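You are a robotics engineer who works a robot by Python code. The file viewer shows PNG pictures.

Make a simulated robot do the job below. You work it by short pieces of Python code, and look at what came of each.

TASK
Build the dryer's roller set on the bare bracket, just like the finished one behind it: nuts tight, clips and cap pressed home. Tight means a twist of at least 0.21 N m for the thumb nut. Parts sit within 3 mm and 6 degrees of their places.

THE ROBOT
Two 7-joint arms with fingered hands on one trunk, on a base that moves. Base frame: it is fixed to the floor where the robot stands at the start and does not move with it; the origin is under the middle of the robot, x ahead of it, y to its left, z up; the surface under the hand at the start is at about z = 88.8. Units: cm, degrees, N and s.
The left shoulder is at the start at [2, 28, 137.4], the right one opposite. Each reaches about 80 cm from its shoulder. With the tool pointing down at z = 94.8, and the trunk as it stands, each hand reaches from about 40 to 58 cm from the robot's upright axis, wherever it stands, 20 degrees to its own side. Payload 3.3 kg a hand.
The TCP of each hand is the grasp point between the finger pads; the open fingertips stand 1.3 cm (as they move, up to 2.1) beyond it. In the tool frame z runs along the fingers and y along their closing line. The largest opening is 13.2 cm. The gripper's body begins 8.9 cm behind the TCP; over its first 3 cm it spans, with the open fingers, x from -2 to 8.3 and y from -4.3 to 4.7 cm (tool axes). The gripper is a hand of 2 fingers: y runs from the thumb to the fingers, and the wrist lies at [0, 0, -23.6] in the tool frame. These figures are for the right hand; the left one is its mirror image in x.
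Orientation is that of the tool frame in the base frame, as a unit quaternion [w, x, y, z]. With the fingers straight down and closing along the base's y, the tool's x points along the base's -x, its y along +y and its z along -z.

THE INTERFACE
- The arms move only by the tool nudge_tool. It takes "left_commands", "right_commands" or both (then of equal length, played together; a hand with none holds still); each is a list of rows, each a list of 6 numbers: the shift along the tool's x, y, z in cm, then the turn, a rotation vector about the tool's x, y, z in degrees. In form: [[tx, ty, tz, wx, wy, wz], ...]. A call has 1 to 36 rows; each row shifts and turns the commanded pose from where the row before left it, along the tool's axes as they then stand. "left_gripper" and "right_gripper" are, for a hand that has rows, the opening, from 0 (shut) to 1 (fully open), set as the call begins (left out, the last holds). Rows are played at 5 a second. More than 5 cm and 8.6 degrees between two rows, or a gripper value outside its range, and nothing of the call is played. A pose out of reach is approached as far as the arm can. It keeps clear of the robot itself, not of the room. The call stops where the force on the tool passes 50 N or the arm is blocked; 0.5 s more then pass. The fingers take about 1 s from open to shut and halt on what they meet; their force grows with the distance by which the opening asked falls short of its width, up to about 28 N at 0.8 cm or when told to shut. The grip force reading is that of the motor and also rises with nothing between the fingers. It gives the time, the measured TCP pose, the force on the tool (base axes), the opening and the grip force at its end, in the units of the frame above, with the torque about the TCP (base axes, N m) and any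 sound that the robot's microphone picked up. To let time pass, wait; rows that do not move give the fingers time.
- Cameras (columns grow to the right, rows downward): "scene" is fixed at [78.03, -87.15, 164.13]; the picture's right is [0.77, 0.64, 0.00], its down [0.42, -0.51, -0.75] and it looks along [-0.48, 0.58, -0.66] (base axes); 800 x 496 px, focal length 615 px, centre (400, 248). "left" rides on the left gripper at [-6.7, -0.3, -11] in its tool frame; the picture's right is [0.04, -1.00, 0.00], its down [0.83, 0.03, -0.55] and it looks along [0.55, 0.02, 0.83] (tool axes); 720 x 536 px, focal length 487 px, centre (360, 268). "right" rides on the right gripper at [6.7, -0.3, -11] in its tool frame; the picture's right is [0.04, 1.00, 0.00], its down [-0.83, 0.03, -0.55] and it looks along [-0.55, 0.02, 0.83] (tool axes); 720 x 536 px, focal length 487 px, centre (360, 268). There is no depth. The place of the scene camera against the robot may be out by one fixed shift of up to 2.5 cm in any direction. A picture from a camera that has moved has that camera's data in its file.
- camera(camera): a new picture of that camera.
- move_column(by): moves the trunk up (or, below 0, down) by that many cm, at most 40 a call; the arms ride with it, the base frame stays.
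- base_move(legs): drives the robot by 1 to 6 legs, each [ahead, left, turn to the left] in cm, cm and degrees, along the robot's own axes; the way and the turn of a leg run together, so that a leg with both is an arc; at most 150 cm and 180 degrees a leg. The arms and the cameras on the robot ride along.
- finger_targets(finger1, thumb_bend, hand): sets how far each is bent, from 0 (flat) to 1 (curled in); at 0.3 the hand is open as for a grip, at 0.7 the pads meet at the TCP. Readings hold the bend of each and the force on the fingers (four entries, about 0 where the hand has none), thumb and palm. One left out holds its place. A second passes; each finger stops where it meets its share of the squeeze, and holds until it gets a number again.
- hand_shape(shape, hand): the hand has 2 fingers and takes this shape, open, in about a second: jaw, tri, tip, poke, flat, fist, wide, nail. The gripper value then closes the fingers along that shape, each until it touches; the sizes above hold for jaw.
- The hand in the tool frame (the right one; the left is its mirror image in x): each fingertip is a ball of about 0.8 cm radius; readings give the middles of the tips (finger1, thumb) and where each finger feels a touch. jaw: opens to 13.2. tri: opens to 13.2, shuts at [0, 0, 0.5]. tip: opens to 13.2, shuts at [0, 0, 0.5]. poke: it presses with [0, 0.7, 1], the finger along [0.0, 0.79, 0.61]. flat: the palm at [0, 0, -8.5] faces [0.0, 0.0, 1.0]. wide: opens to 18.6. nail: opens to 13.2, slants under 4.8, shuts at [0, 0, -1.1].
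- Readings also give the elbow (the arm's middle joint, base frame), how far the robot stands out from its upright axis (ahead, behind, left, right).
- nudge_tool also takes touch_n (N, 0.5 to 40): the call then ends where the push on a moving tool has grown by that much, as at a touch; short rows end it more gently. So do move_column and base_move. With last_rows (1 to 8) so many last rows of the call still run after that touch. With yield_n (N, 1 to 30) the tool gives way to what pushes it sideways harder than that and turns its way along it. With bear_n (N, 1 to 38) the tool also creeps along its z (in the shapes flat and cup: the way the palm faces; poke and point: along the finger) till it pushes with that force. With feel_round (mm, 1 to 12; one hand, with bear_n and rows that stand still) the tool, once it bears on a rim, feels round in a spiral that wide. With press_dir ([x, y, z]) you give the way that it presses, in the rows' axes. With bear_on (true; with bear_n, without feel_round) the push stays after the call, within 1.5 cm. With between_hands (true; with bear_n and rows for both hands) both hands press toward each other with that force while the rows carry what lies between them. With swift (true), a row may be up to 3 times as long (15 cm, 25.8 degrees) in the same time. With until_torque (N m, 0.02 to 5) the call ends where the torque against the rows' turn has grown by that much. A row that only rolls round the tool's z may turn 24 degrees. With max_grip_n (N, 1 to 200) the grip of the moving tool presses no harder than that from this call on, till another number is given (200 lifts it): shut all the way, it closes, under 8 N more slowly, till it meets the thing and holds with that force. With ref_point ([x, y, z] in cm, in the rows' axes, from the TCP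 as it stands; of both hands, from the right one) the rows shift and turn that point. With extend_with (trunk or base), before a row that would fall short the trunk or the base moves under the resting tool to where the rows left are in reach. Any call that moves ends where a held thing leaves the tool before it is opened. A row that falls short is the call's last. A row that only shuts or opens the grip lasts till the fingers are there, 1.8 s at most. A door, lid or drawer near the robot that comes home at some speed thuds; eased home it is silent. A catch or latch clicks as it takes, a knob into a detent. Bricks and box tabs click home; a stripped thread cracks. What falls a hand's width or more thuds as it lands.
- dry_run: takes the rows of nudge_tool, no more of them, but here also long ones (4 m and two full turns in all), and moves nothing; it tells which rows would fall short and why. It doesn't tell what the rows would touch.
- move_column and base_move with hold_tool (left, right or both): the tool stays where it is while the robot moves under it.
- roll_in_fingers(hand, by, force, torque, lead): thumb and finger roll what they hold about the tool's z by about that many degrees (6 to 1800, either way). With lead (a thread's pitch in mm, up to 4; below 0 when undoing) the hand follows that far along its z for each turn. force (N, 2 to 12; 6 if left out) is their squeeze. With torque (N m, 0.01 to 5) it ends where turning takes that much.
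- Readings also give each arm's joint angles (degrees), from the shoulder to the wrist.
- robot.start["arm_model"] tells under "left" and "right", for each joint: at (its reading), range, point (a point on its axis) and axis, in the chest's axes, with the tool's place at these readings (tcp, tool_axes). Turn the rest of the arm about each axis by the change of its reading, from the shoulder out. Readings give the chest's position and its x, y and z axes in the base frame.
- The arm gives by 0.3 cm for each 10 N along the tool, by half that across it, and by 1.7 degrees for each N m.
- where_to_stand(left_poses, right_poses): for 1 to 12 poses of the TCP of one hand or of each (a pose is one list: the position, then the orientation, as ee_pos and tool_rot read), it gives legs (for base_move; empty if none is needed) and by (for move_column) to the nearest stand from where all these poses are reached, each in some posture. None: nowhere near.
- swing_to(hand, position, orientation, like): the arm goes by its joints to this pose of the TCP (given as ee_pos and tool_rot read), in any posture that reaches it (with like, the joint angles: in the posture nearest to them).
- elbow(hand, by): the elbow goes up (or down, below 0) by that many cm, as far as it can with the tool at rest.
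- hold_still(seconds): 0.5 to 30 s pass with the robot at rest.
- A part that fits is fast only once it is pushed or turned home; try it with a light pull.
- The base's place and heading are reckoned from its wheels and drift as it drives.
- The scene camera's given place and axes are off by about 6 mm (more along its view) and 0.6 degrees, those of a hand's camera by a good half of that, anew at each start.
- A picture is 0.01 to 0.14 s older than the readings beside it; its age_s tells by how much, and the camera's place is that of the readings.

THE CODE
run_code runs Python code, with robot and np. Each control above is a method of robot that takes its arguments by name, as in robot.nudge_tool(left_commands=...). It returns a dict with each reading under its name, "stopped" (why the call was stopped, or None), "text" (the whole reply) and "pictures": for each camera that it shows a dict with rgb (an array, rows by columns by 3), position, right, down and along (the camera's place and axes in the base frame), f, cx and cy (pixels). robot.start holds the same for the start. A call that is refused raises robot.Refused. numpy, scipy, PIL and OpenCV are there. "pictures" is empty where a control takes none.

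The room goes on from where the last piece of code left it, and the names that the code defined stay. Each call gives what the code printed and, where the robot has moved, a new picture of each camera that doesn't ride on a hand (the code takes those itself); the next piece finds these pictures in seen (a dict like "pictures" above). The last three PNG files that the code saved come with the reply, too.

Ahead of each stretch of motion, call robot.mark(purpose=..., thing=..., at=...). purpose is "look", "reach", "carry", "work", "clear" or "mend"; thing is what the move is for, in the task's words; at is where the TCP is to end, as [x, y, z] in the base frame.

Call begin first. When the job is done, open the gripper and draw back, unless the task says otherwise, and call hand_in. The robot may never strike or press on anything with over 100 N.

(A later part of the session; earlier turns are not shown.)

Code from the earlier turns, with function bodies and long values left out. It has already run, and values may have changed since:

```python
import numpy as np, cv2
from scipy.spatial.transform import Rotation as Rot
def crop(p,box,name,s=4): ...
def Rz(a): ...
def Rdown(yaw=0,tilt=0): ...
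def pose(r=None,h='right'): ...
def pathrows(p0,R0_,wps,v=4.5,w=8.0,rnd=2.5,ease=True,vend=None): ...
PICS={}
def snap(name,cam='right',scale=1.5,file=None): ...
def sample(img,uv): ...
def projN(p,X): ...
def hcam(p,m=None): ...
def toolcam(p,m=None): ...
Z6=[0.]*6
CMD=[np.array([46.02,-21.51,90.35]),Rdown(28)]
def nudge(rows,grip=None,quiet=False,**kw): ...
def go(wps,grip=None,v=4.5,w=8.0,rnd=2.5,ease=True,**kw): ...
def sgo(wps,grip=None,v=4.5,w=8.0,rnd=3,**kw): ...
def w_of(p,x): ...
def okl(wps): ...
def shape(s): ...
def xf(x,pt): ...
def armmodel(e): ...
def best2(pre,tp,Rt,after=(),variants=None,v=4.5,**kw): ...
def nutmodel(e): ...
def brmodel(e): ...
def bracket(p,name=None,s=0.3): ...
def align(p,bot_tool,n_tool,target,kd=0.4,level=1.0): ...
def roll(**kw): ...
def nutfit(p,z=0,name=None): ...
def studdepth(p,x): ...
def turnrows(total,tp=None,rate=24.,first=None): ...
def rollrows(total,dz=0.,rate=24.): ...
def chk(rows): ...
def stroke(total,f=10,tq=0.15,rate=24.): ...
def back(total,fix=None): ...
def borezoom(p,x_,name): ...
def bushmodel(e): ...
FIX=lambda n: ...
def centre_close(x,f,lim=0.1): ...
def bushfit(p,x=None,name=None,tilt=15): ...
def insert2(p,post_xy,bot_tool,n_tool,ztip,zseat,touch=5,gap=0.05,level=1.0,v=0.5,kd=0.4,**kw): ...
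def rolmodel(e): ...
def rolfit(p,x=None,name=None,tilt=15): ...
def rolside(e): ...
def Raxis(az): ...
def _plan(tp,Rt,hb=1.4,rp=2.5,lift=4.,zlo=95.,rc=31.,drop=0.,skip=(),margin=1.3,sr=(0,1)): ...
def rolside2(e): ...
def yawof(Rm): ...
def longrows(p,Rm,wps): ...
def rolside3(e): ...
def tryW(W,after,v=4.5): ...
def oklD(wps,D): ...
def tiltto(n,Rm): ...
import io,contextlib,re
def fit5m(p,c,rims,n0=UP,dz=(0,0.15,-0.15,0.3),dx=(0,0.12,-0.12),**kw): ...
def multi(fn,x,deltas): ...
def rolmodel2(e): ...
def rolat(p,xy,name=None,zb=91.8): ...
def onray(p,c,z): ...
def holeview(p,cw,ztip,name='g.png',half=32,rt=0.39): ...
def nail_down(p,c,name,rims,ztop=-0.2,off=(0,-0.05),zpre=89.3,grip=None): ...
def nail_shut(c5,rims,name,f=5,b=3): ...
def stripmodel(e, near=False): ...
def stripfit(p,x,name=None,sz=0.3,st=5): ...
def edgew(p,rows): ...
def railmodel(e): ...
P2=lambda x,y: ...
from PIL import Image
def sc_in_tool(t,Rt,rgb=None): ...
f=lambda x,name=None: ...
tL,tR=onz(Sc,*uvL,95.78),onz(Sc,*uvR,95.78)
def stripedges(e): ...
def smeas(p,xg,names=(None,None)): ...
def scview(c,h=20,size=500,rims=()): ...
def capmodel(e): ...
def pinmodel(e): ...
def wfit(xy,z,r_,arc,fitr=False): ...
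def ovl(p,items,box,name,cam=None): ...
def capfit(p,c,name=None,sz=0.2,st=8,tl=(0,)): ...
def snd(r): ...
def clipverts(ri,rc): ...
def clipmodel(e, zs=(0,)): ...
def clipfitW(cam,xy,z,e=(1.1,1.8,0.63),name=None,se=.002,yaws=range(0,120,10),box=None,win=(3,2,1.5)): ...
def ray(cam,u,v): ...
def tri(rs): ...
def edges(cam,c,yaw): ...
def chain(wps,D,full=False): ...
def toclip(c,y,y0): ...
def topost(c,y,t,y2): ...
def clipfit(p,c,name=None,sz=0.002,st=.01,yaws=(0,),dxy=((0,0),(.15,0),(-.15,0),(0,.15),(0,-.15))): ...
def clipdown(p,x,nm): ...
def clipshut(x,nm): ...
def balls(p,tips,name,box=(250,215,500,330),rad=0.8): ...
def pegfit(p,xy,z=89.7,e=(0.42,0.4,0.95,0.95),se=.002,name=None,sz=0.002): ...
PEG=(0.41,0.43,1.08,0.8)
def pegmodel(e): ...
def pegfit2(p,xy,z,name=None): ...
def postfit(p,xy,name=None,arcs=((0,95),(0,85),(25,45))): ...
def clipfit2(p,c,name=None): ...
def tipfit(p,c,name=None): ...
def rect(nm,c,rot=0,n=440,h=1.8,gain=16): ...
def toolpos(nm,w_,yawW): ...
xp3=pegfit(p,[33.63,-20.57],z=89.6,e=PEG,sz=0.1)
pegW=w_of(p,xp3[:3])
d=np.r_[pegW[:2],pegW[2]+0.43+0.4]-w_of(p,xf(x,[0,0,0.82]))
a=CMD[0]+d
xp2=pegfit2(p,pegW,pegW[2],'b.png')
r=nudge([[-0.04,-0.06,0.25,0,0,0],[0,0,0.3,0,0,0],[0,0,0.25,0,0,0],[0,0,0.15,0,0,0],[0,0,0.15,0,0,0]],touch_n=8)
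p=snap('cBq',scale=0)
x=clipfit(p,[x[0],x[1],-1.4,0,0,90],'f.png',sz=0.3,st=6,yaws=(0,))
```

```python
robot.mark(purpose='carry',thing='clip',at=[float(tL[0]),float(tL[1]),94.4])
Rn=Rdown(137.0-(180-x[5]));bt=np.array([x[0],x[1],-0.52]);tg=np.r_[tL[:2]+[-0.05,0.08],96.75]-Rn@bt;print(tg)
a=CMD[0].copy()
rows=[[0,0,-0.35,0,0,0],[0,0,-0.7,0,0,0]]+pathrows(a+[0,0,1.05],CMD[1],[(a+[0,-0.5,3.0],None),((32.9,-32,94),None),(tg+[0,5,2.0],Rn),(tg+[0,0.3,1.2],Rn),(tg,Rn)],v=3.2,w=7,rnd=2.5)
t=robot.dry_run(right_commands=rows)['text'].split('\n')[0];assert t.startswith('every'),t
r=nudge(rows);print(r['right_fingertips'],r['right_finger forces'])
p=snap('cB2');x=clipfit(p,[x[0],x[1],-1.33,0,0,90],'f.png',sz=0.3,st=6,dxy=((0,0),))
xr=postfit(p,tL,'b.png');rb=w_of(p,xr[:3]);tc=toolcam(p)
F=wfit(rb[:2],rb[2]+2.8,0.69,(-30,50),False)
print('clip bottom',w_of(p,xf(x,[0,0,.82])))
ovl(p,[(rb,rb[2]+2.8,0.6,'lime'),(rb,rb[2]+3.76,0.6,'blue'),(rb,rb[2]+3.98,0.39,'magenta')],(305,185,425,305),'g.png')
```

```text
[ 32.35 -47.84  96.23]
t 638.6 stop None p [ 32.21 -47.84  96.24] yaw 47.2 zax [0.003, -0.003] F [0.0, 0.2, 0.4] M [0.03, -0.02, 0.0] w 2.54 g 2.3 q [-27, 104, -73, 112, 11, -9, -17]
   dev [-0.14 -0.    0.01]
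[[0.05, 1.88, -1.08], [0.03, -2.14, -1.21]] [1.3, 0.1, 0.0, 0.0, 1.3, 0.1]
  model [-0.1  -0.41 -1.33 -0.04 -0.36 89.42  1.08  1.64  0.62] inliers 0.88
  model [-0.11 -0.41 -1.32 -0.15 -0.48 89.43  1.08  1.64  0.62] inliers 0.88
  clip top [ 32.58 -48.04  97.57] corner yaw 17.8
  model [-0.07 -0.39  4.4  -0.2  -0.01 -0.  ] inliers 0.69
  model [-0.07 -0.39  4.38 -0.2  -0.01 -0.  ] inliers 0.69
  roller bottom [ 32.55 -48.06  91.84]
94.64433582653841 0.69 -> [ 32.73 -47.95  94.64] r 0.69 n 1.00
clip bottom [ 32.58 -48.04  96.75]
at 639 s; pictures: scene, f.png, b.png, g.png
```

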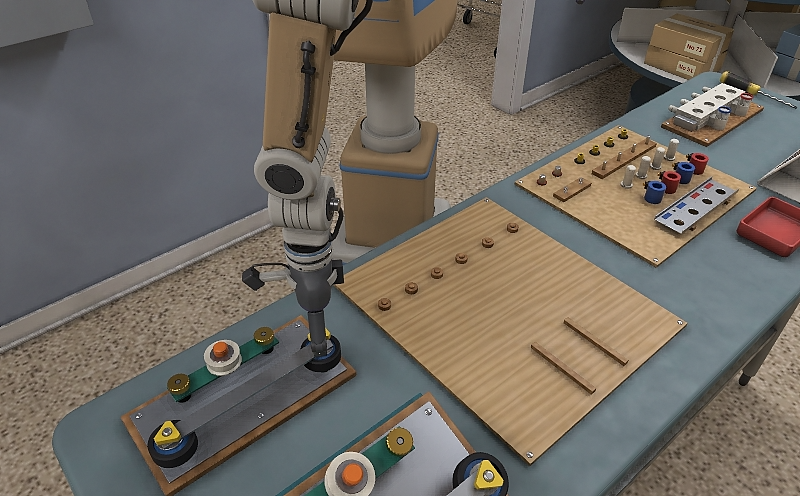

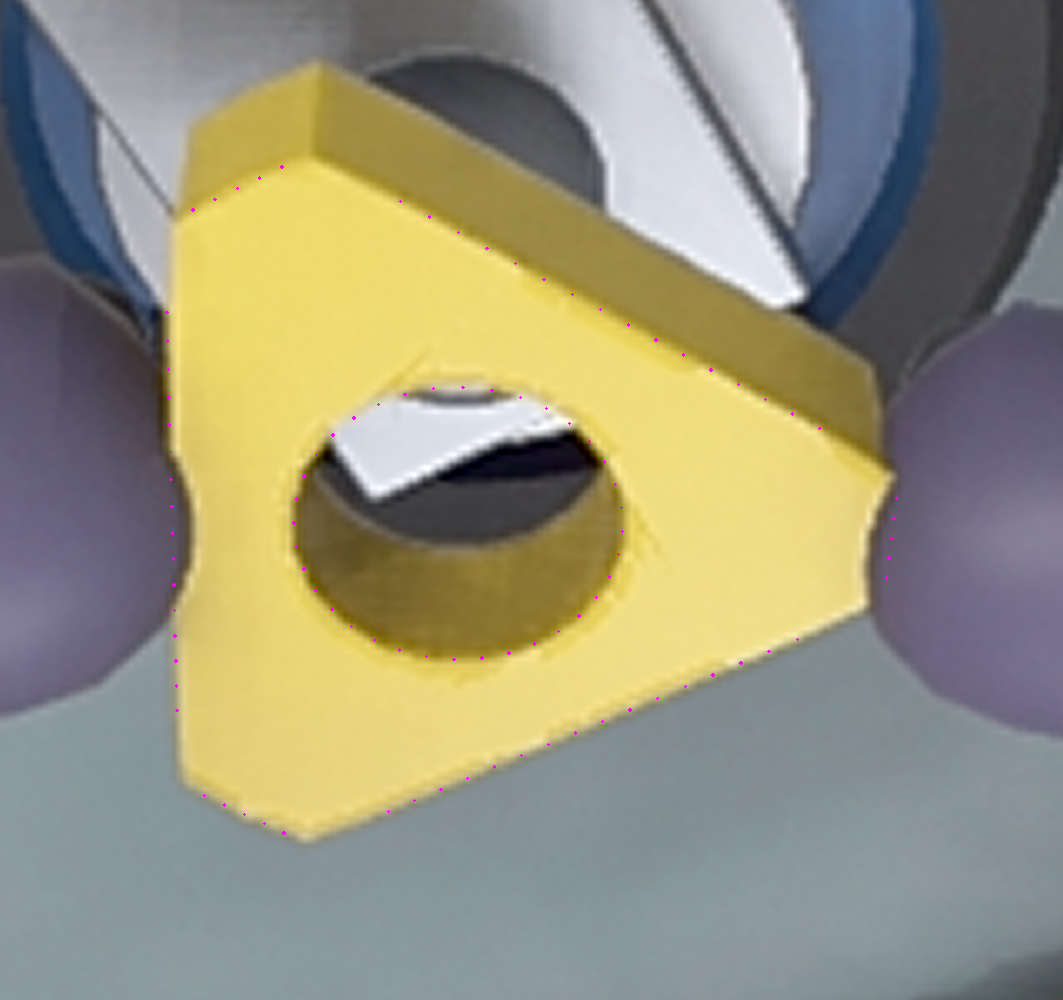

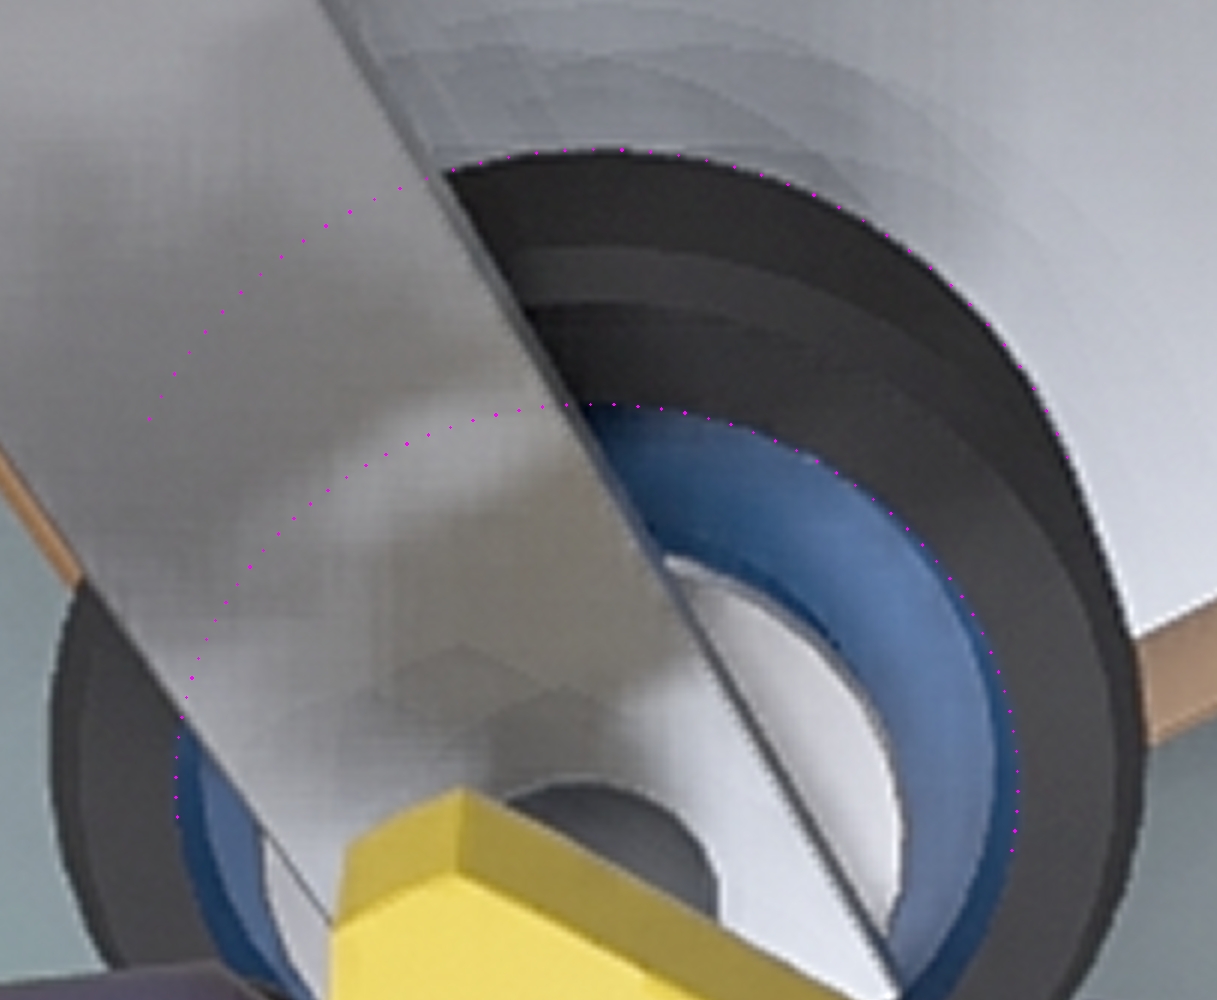

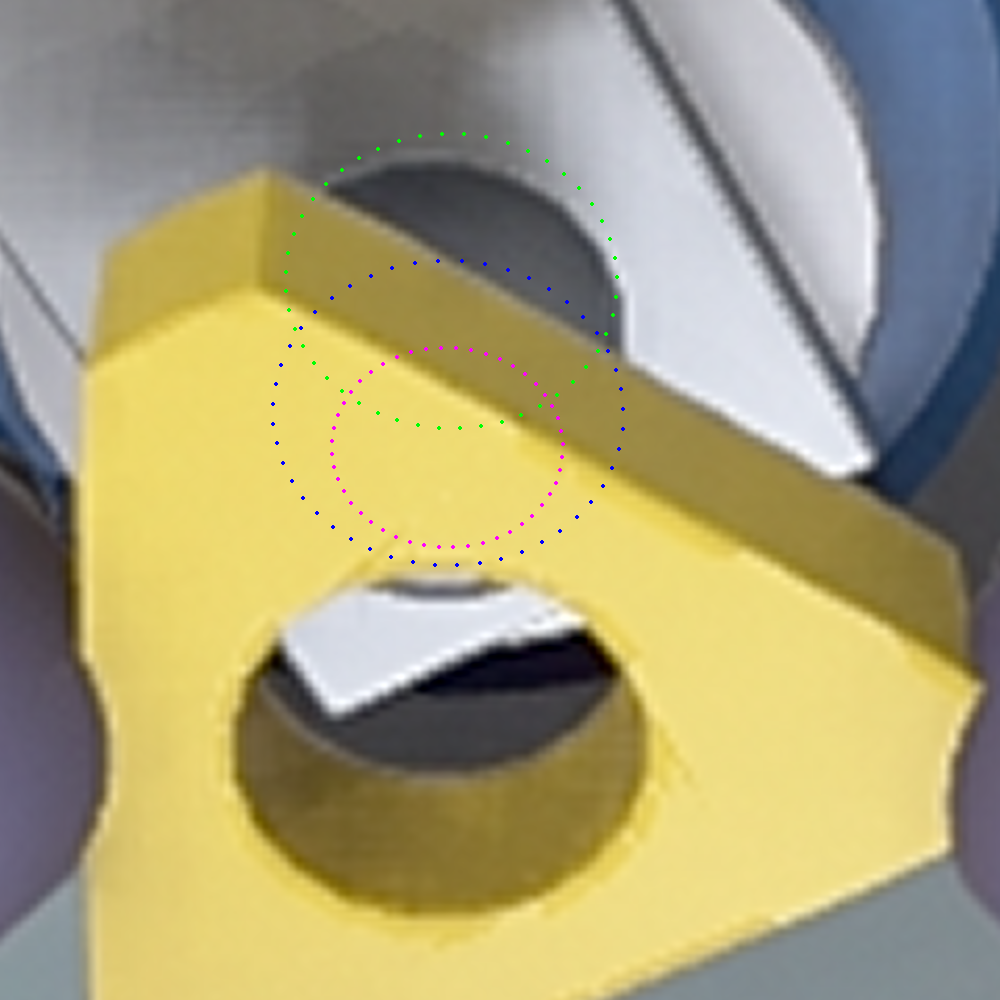

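```python
r=nudge([[-0.06,0.01,0.35,0,0,0],[0,0,0.35,0,0,0]],touch_n=2.5)
p=snap('cB3',scale=0);x=clipfit(p,x,sz=0.15,st=6,dxy=((0,0),));tc=toolcam(p)
xr=postfit(p,tL);rb=w_of(p,xr[:3]);print('clip bottom',w_of(p,xf(x,[0,0,.82])),'tool: post-clip',xr[:2]+[-.135,-.03]-xf(x,[0,0,.82])[:2])
pp=rb+p['Rt']@[-.135,-.03,0]
ovl(p,[(pp,rb[2]+2.8,0.6,'lime'),(pp,rb[2]+3.76,0.6,'blue'),(pp,rb[2]+3.98,0.39,'magenta')],(305,200,425,320),'g.png')
```

```text
t 639.4 stop None p [ 32.39 -47.87  95.61] yaw 47.2 zax [0.003, -0.003] F [0.7, -0.6, 0.1] M [-0.01, 0.02, 0.0] w 2.54 g 2.1 q [-27, 103, -72, 110, 10, -9, -17]
   dev [ 0.04 -0.08  0.08]
  model [-0.11 -0.41 -1.33 -0.04 -0.6  89.63  1.08  1.64  0.62] inliers 0.89
  clip top [ 32.76 -48.07  96.94] corner yaw 17.5
  model [ 0.04 -0.32  3.66 -0.21  0.01 -0.  ] inliers 0.72
  roller bottom [ 32.61 -48.12  91.95]
clip bottom [ 32.77 -48.07  96.12] tool: post-clip [0.01 0.06]
at 639 s; pictures: scene, g.png
```

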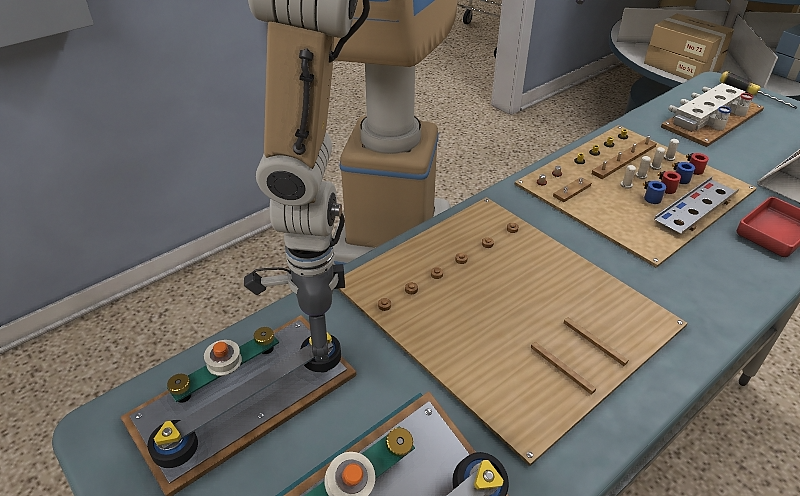

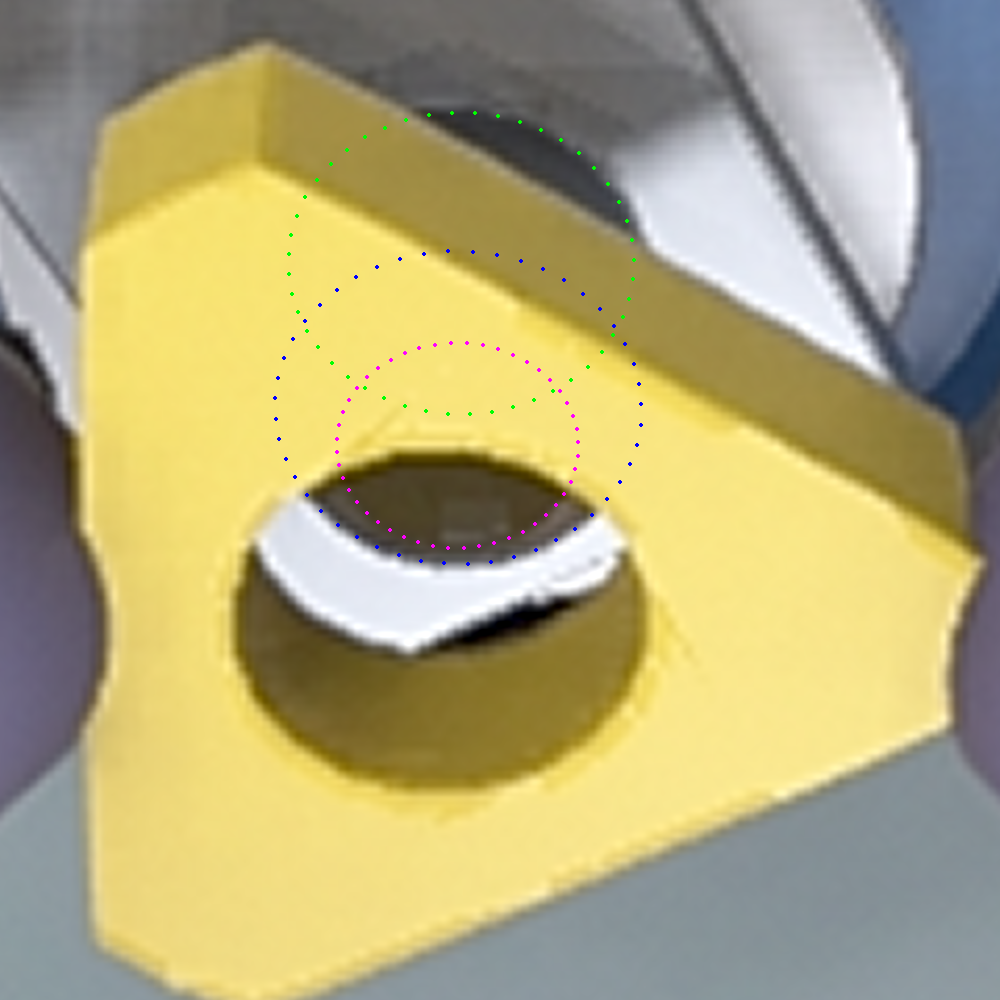

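```python
r=nudge([[0,0.04,0.2,0,0,0],[0,0,0.25,0,0,0],[0,0,0.3,0,0,0],[0,0,0.25,0,0,0],[0,0,0.2,0,0,0]],touch_n=3);print(r['right_fingertips'],r['right_finger forces'],snd(r))
p=snap('cB4',scale=0);x=clipfit(p,x,'f.png',sz=0.3,st=8,dxy=((0,0),(.1,0),(-.1,0)))
```

```text
t 640.9 stop None p [ 32.13 -47.96  94.38] yaw 47.2 zax [0.002, -0.006] F [0.1, -0.2, 1.2] M [-0.01, -0.02, 0.01] w 2.33 g 1.6 q [-27, 100, -72, 108, 9, -9, -17]
   dev [-0.2  -0.18  0.03]
[[0.06, 1.78, -1.09], [0.01, -2.05, -1.25]] [0.4, 0.0, 0.0, 0.0, 2.0, 0.0] []
  model [-0.21 -0.46 -1.32  3.13 -0.65 91.62  1.08  1.64  0.62] inliers 0.86
  model [-0.21 -0.46 -1.33  3.28 -0.56 91.67  1.08  1.64  0.62] inliers 0.86
  clip top [ 32.61 -48.11  95.7 ] corner yaw 15.5
at 641 s; pictures: scene, f.png
```

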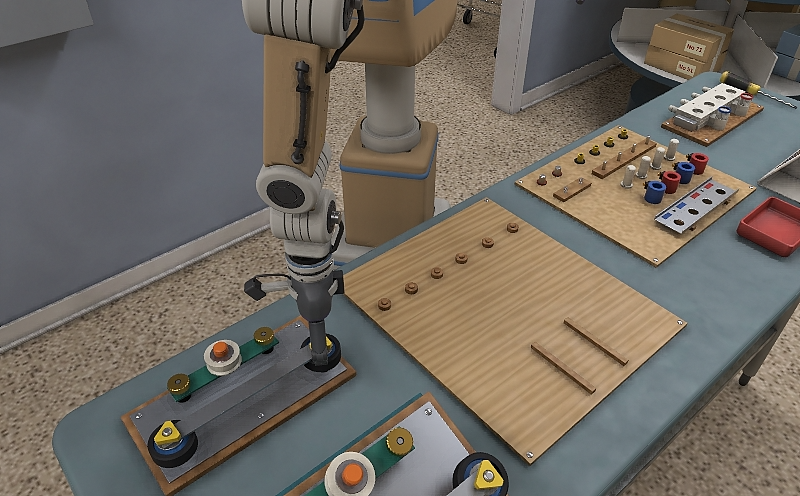

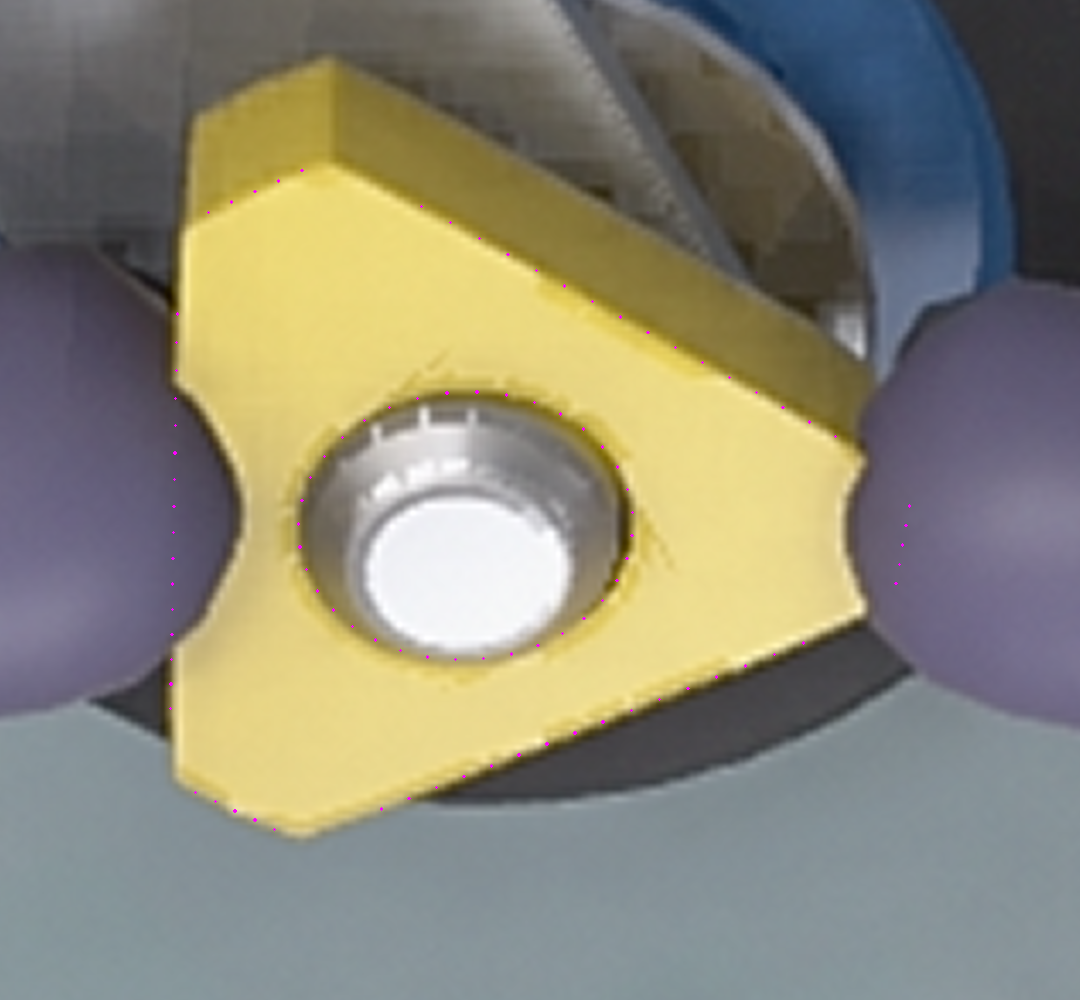

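```python
postL=w_of(p,x[:3])[:2];Rn=Rdown(78.0);tg=np.r_[postL,0]-Rn@np.array([-1.22,-0.17,0]);tg[2]=96.25
robot.mark(purpose='work',thing='clip',at=[float(tg[0]),float(tg[1]),95.0])
a=CMD[0].copy()
r=nudge([Z6,Z6]+pathrows(a,CMD[1],[(a+[0,0,1.9],None),(tg,Rn)],v=0.9,w=8,rnd=0.4,ease=False),grip=3.4/13.2);print(snd(r))
p=snap('cB5');hcam(p);x=clipfit(p,[*(p['Rt'].T@(np.r_[postL,95.45]-p['tcp'][0])),0,0,0],'f.png',sz=0.3,st=4,yaws=(0,5,-5))
```

```text
t 643.7 stop None p [ 32.29 -49.17  96.09] yaw 78.0 zax [0.002, 0.004] F [0.4, -0.8, -0.3] M [0.04, -0.02, -0.03] w 3.36 g 0.0 q [-30, 104, -73, 109, 14, -6, -48]
   >> heard: snap
   dev [ 0.1   0.1  -0.16]
['heard: snap']
  model [-1.24 -0.24  0.53 -0.07 -0.27  4.25  1.08  1.64  0.62] inliers 0.96
  model [-1.23 -0.24  0.51  0.03 -0.18  4.33  1.08  1.64  0.62] inliers 0.96
  clip top [ 32.78 -48.    95.57] corner yaw 13.7
at 644 s; pictures: scene, cB5.png, f.png
```

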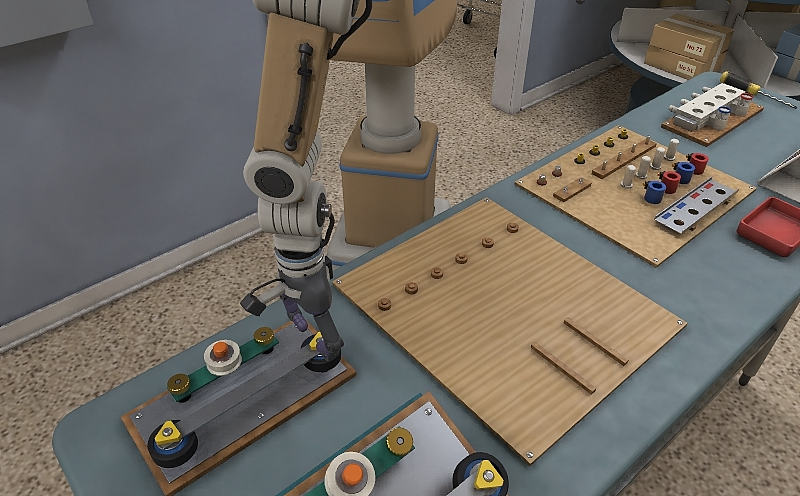

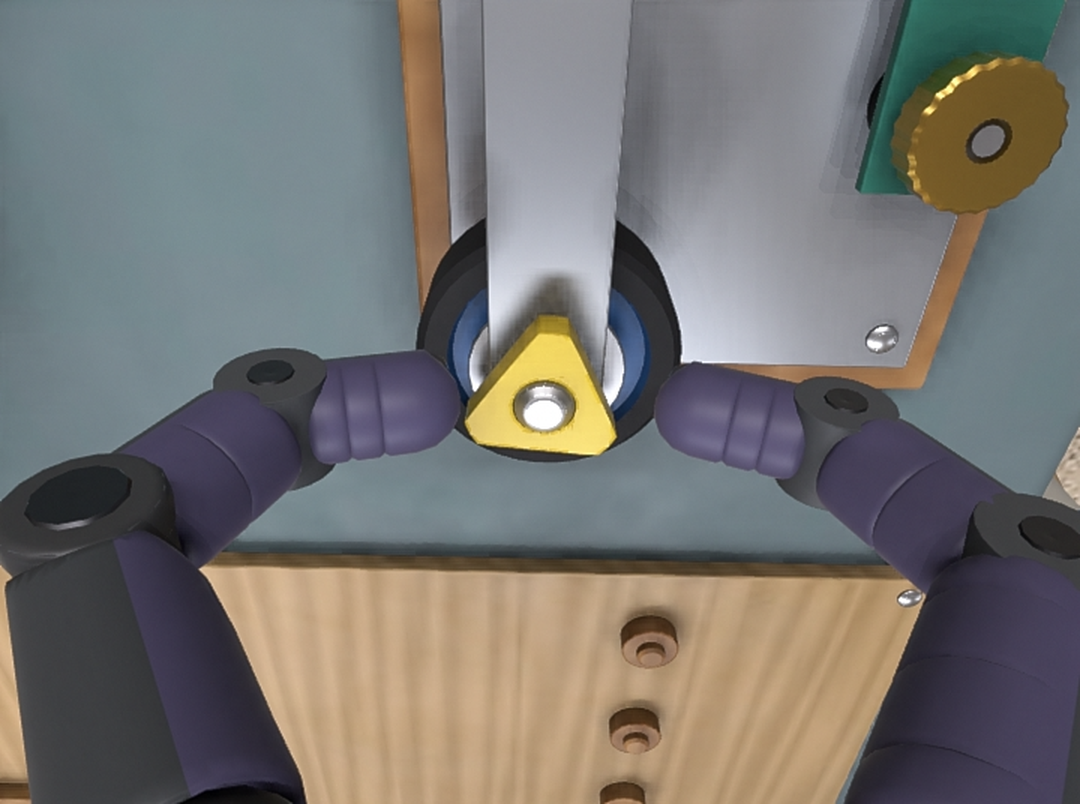

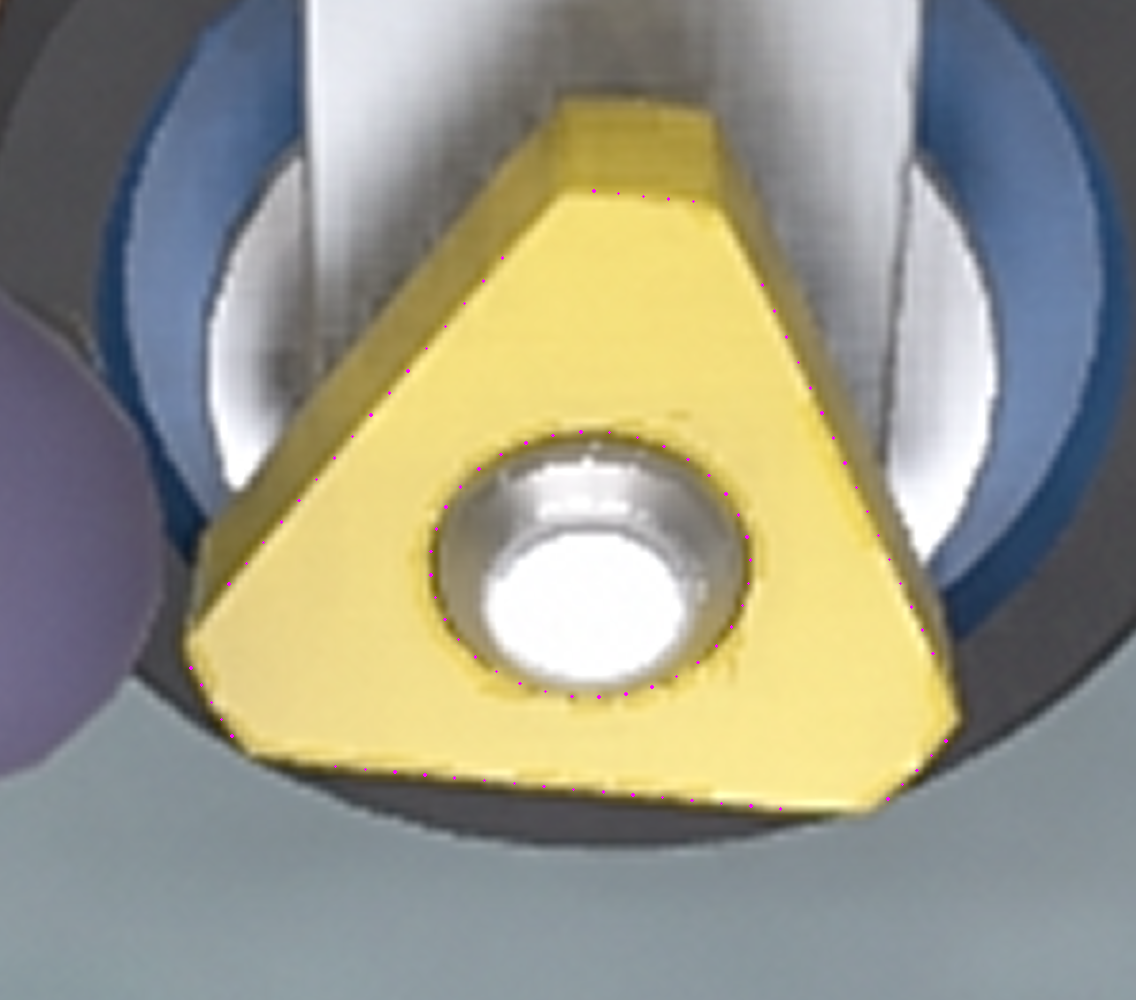

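```python
r=nudge([[0,-0.05,0,0,0,0],Z6,Z6,[0,0,0.3,0,0,0],[0,0,0.2,0,0,0]]+[[0,0,0.12,0,0,0]]*5,grip=0,max_grip_n=20,touch_n=4);print(snd(r))
r=nudge([Z6]*5,bear_n=20)
print(r['right_fingertips'],r['right_finger forces'],r['right_mean force'],snd(r))
p=snap('cB6');crop(p,(290,210,450,370),'c.png',6)
```

```text
t 647.6 stop stopped in row 10 (right hand): the force on the tool changed by as much as was asked; the commanded pose now lies on the row's line, as far along as the tool got p [ 32.08 -49.23  95.38] yaw 78.0 zax [0.0, 0.003] F [0.2, -0.9, 0.3] M [0.0, -0.02, -0.01] w 0.02 g 19.7 q [-30, 102, -72, 107, 13, -6, -48]
   >> stopped in row 10 (right hand): the force on the tool changed by as much as was asked; the commanded pose now lies on the row's line, as far along as the tool got
   dev [-0.18  0.02  0.27]
[]
t 648.8 stop None p [ 32.15 -49.15  95.1 ] yaw 78.0 zax [0.0, 0.0] F [-0.4, -0.5, 18.1] M [0.0, 0.02, 0.01] w 0.02 g 20.0 q [-30, 102, -72, 106, 12, -6, -48]
   dev [ 0.07  0.08 -0.28]
[[0.06, 0.41, -1.32], [-0.04, -0.71, -1.29]] [0.0, 0.0, 0.0, 0.0, 0.0, 0.0] [-0.04, -0.81, 15.28] []
at 649 s; pictures: scene, cB6.png, c.png
```

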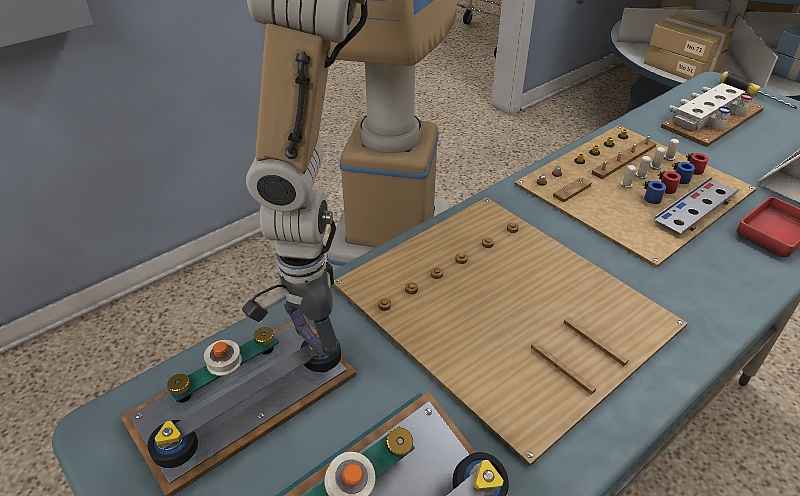

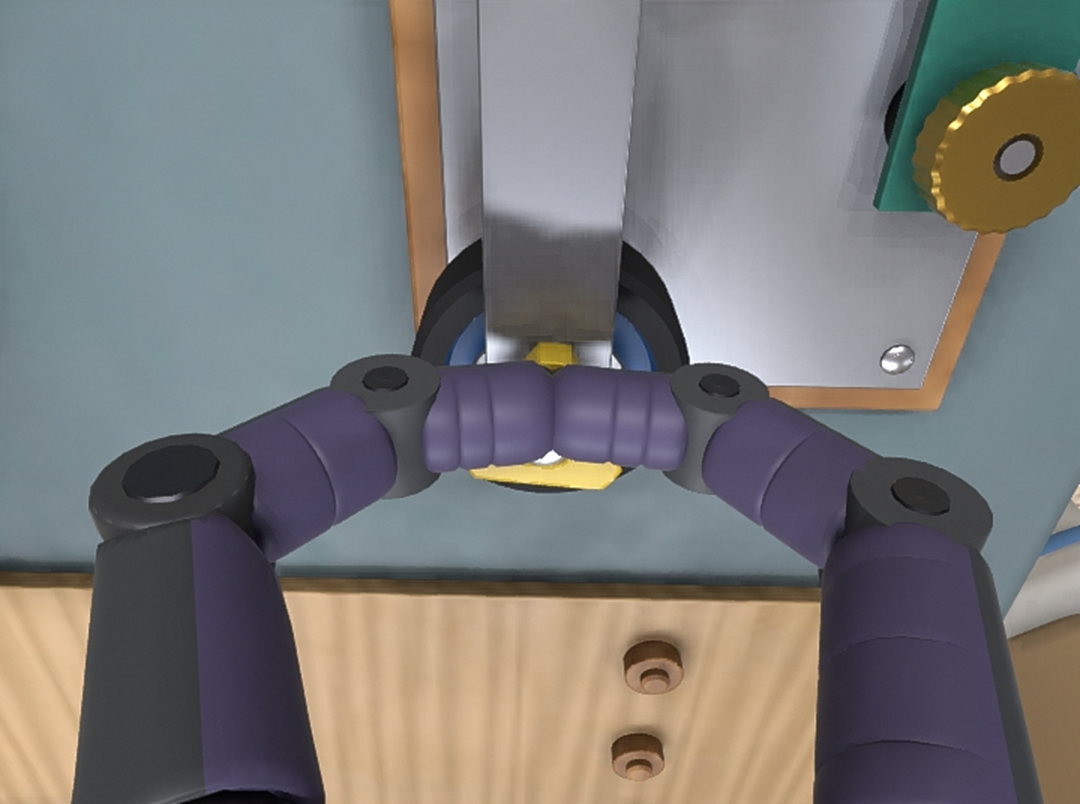

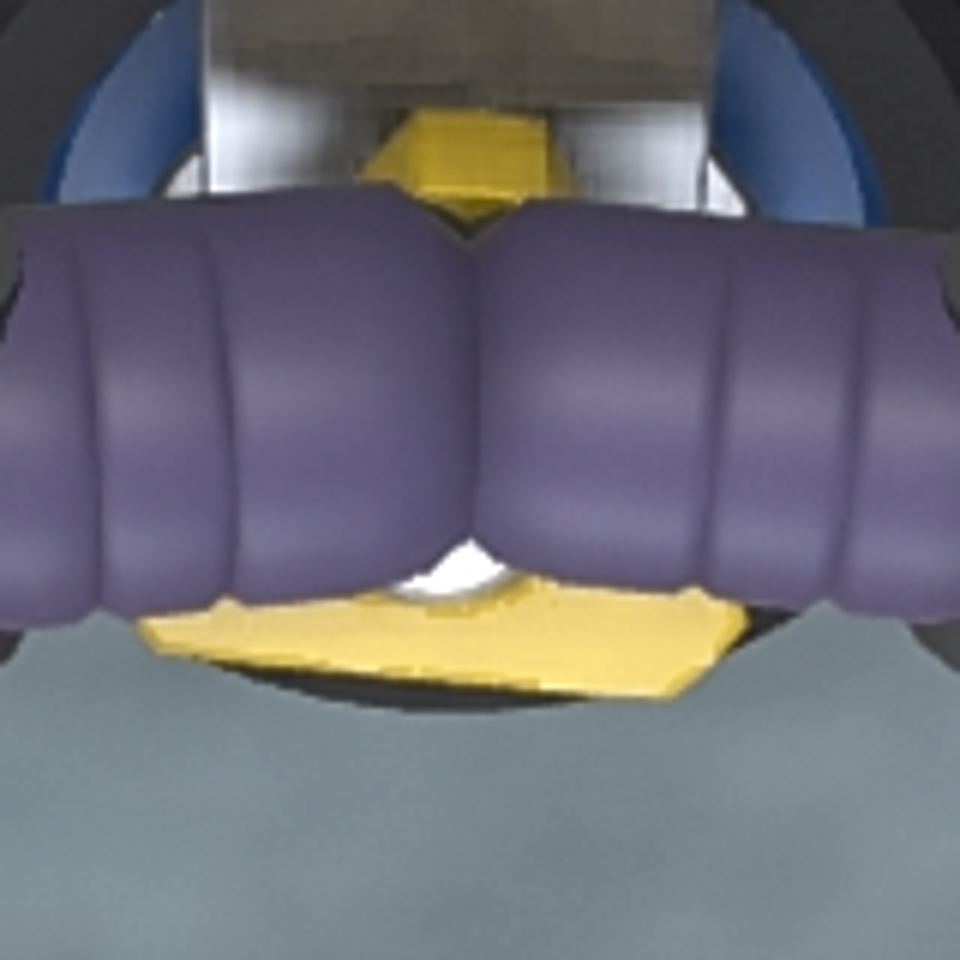

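```python
robot.mark(purpose='clear',thing='clip',at=[32.1,-49.5,96.8])
r=nudge([[0,0,-0.8,0,0,0],[0,0,-1.4,0,0,0]],grip=3.7/13.2);CMD[0]=pose(r)[0]
def rect2(nm,c,rot=0,mir=False,n=380,h=1.8):
    q=PICS[nm]
    with contextlib.redirect_stdout(io.StringIO()): xx=clipfit(q,c,sz=0.2,st=2,dxy=((0,0),))
    g=np.linspace(-h,h,n);U,V_=np.meshgrid(g,g)
    P=np.stack([U.ravel(),V_.ravel()*(-1 if mir else 1),0*U.ravel()],1)@Rz(rot).T
    X=Rot.from_rotvec(np.radians(xx[3:6])).apply(P)+xx[:3]
    im=sample(q['rgb'].astype(float),projN(toolcam(q),X)).reshape(n,n,3)[:,:,2]
    ref=np.median(im[(np.hypot(U,V_)>0.8)&(np.hypot(U,V_)<0.95)])
    return np.clip(200+(im-ref)*5,0,255).astype(np.uint8)
cb=[-.15,-.36,-1.07,0,0,90];ca=[-.18,-.31,-1.04,0,0,90]
rowsI=[[rect2('cBd',cb,k) for k in(0,120,240)]+[rect2('cAn',ca)],[rect2('cBd',cb,k,True) for k in(0,120,240)]+[rect2('cAq',[-.17,-.47,-1.47,0,0,90.6])]]
Image.fromarray(np.vstack([np.hstack(q) for q in rowsI])).save('m.png')
```

```text
t 649.7 stop None p [ 32.01 -48.99  96.72] yaw 78.0 zax [0.0, 0.003] F [0.1, -0.3, -0.7] M [0.01, -0.01, 0.02] w 4.44 g 0.0 q [-30, 105, -74, 110, 15, -6, -47]
   dev [-0.14  0.16 -0.58]
at 650 s; pictures: scene, m.png
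```

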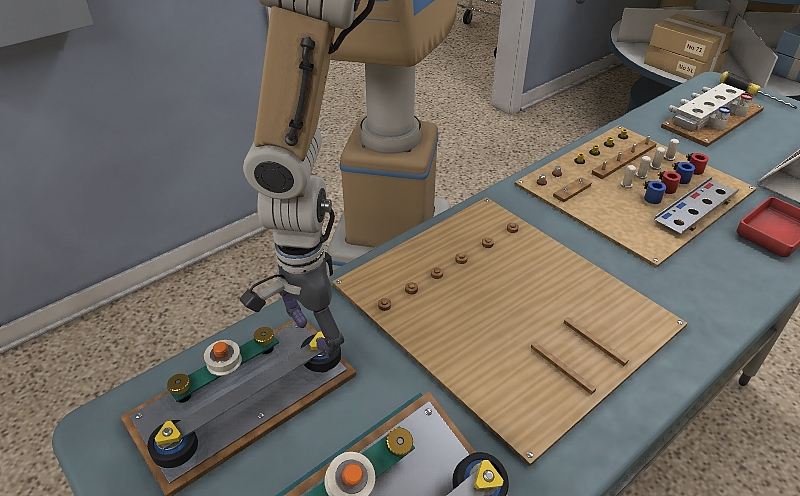

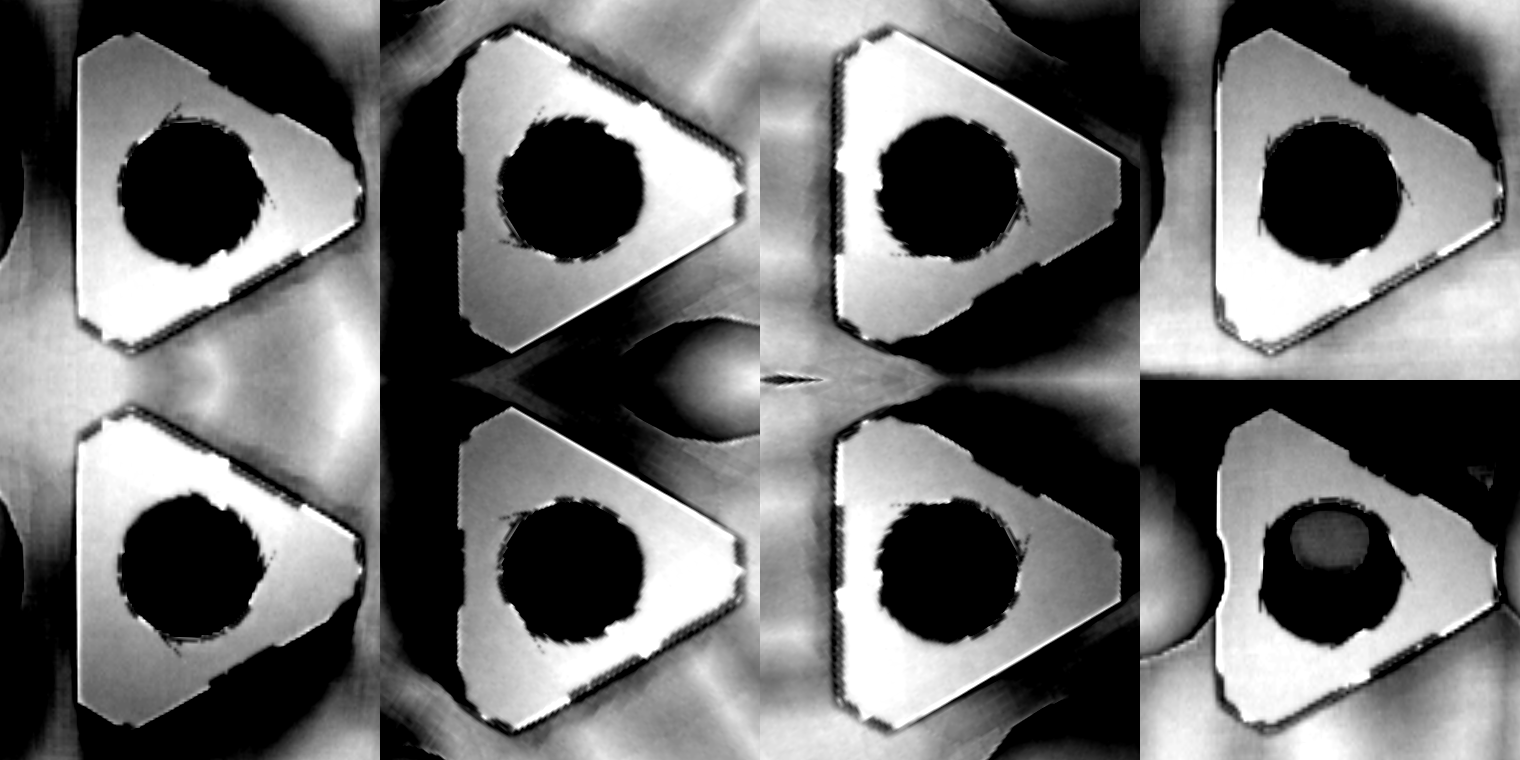

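```python
PB=np.array([-0.12,-0.14,-1.13])   # middle of the pinch in the tool frame
def tcp_for(b,Rm): return np.array(b,float)-Rm@PB
capxy=np.array([22.2,-57.55]);R52=Rdown(52.3)
e0,e1=np.array([20.5,-33.6]),np.array([64.3,-42.0]);ed=(e1-e0)/np.linalg.norm(e1-e0);Dn=np.array([-ed[1],ed[0]]);print(Dn,np.degrees(np.arctan2(Dn[1],Dn[0])))
for X in(41,43):
  E=e0+ed*(X-e0[0])/ed[0]
  for be in(50,60,68):
    Rs=Rdown(79.1,-be)
    W=[((31,-53,98.5),Rdown(70)),(np.r_[tR[:2],97],R52),(np.r_[tR[:2],94.2],None),(np.r_[tR[:2],96.8],None),(np.r_[capxy,96.8],None),(np.r_[capxy,94.3],None),(np.r_[capxy,97],None),((28,-47,99),Rdown(60,-10)),(tcp_for(np.r_[E-3*Dn,96],Rs),Rs),(tcp_for(np.r_[E-3*Dn,89.9],Rs),None),(tcp_for(np.r_[E+4.5*Dn,89.9],Rs),None),(tcp_for(np.r_[E+5*Dn,93],Rs),None),(np.r_[E+4*Dn,92],Rdown(79)),(np.r_[E+4*Dn,88.3],None)]
    print(X,be,okl(W))
```

```text
[0.19 0.98] 79.14358665193775
41 50 ok
41 60 ok
41 68  row 9, 10, 11, 12 (row 9: joint 3, 5 at its end (1 is at the shoulder); short by 
43 50 ok
43 60 ok
43 68  row 9, 10, 11, 12 (row 9: joint 3, 5 at its end (1 is at the shoulder); short by
at 650 s; pictures: scene
```

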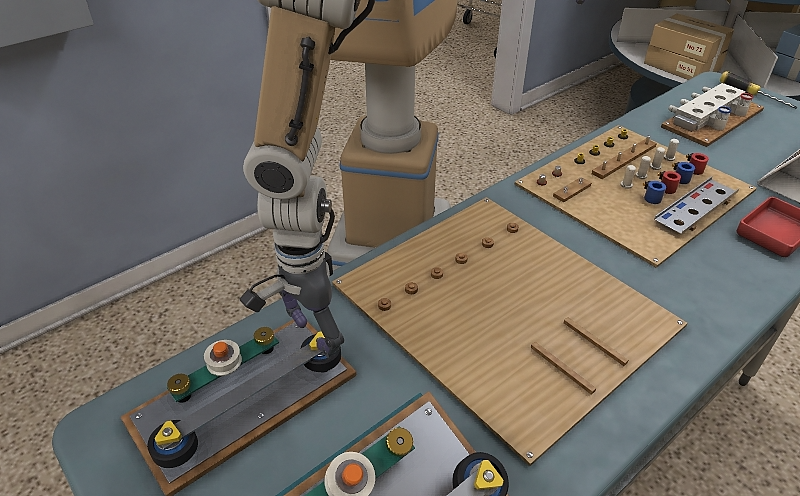

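```python
hA=np.array([28.3,-70.6,95.45]);tg=hA+0.28*R52[:,1]-R52@np.array([-0.14,-0.08,0])
robot.mark(purpose='mend',thing='clip',at=[float(tg[0]),float(tg[1]),94.4])
r=sgo([((31.3,-52.5,98.0),Rdown(73)),(np.r_[tg[:2]+[0.2,1.5],97.8],R52),(np.r_[tg[:2],96.2],R52)],v=3.8,w=7,rnd=2.5,grip=3.7/13.2)
p=snap('cC1');hcam(p);x=clipfit(p,[*(p['Rt'].T@(hA-p['tcp'][0])),0,0,90],'f.png',sz=0.15,dxy=[(a,b) for a in(0,.25,-.25) for b in(0,.25,-.25)]);print('grip point',xf(x,[0.28,0,0]))
```

```text
t 651.9 stop None p [ 28.15 -70.62  95.99] yaw 52.5 zax [-0.004, 0.003] F [0.6, -0.2, -0.4] M [-0.01, 0.03, 0.0] w 3.68 g 0.1 q [-48, 68, -78, 21, 50, 39, 6]
   dev [ 0.22 -0.13 -0.21]
  model [-0.13 -0.06  0.41 -0.   -0.   90.57  1.08  1.64  0.62] inliers 0.92
  model [-0.12 -0.06  0.39 -0.   -0.   90.58  1.08  1.64  0.62] inliers 0.93
  clip top [ 28.27 -70.55  95.58] corner yaw 21.9
grip point [-0.14  0.22  0.41]
at 652 s; pictures: scene, cC1.png, f.png
```

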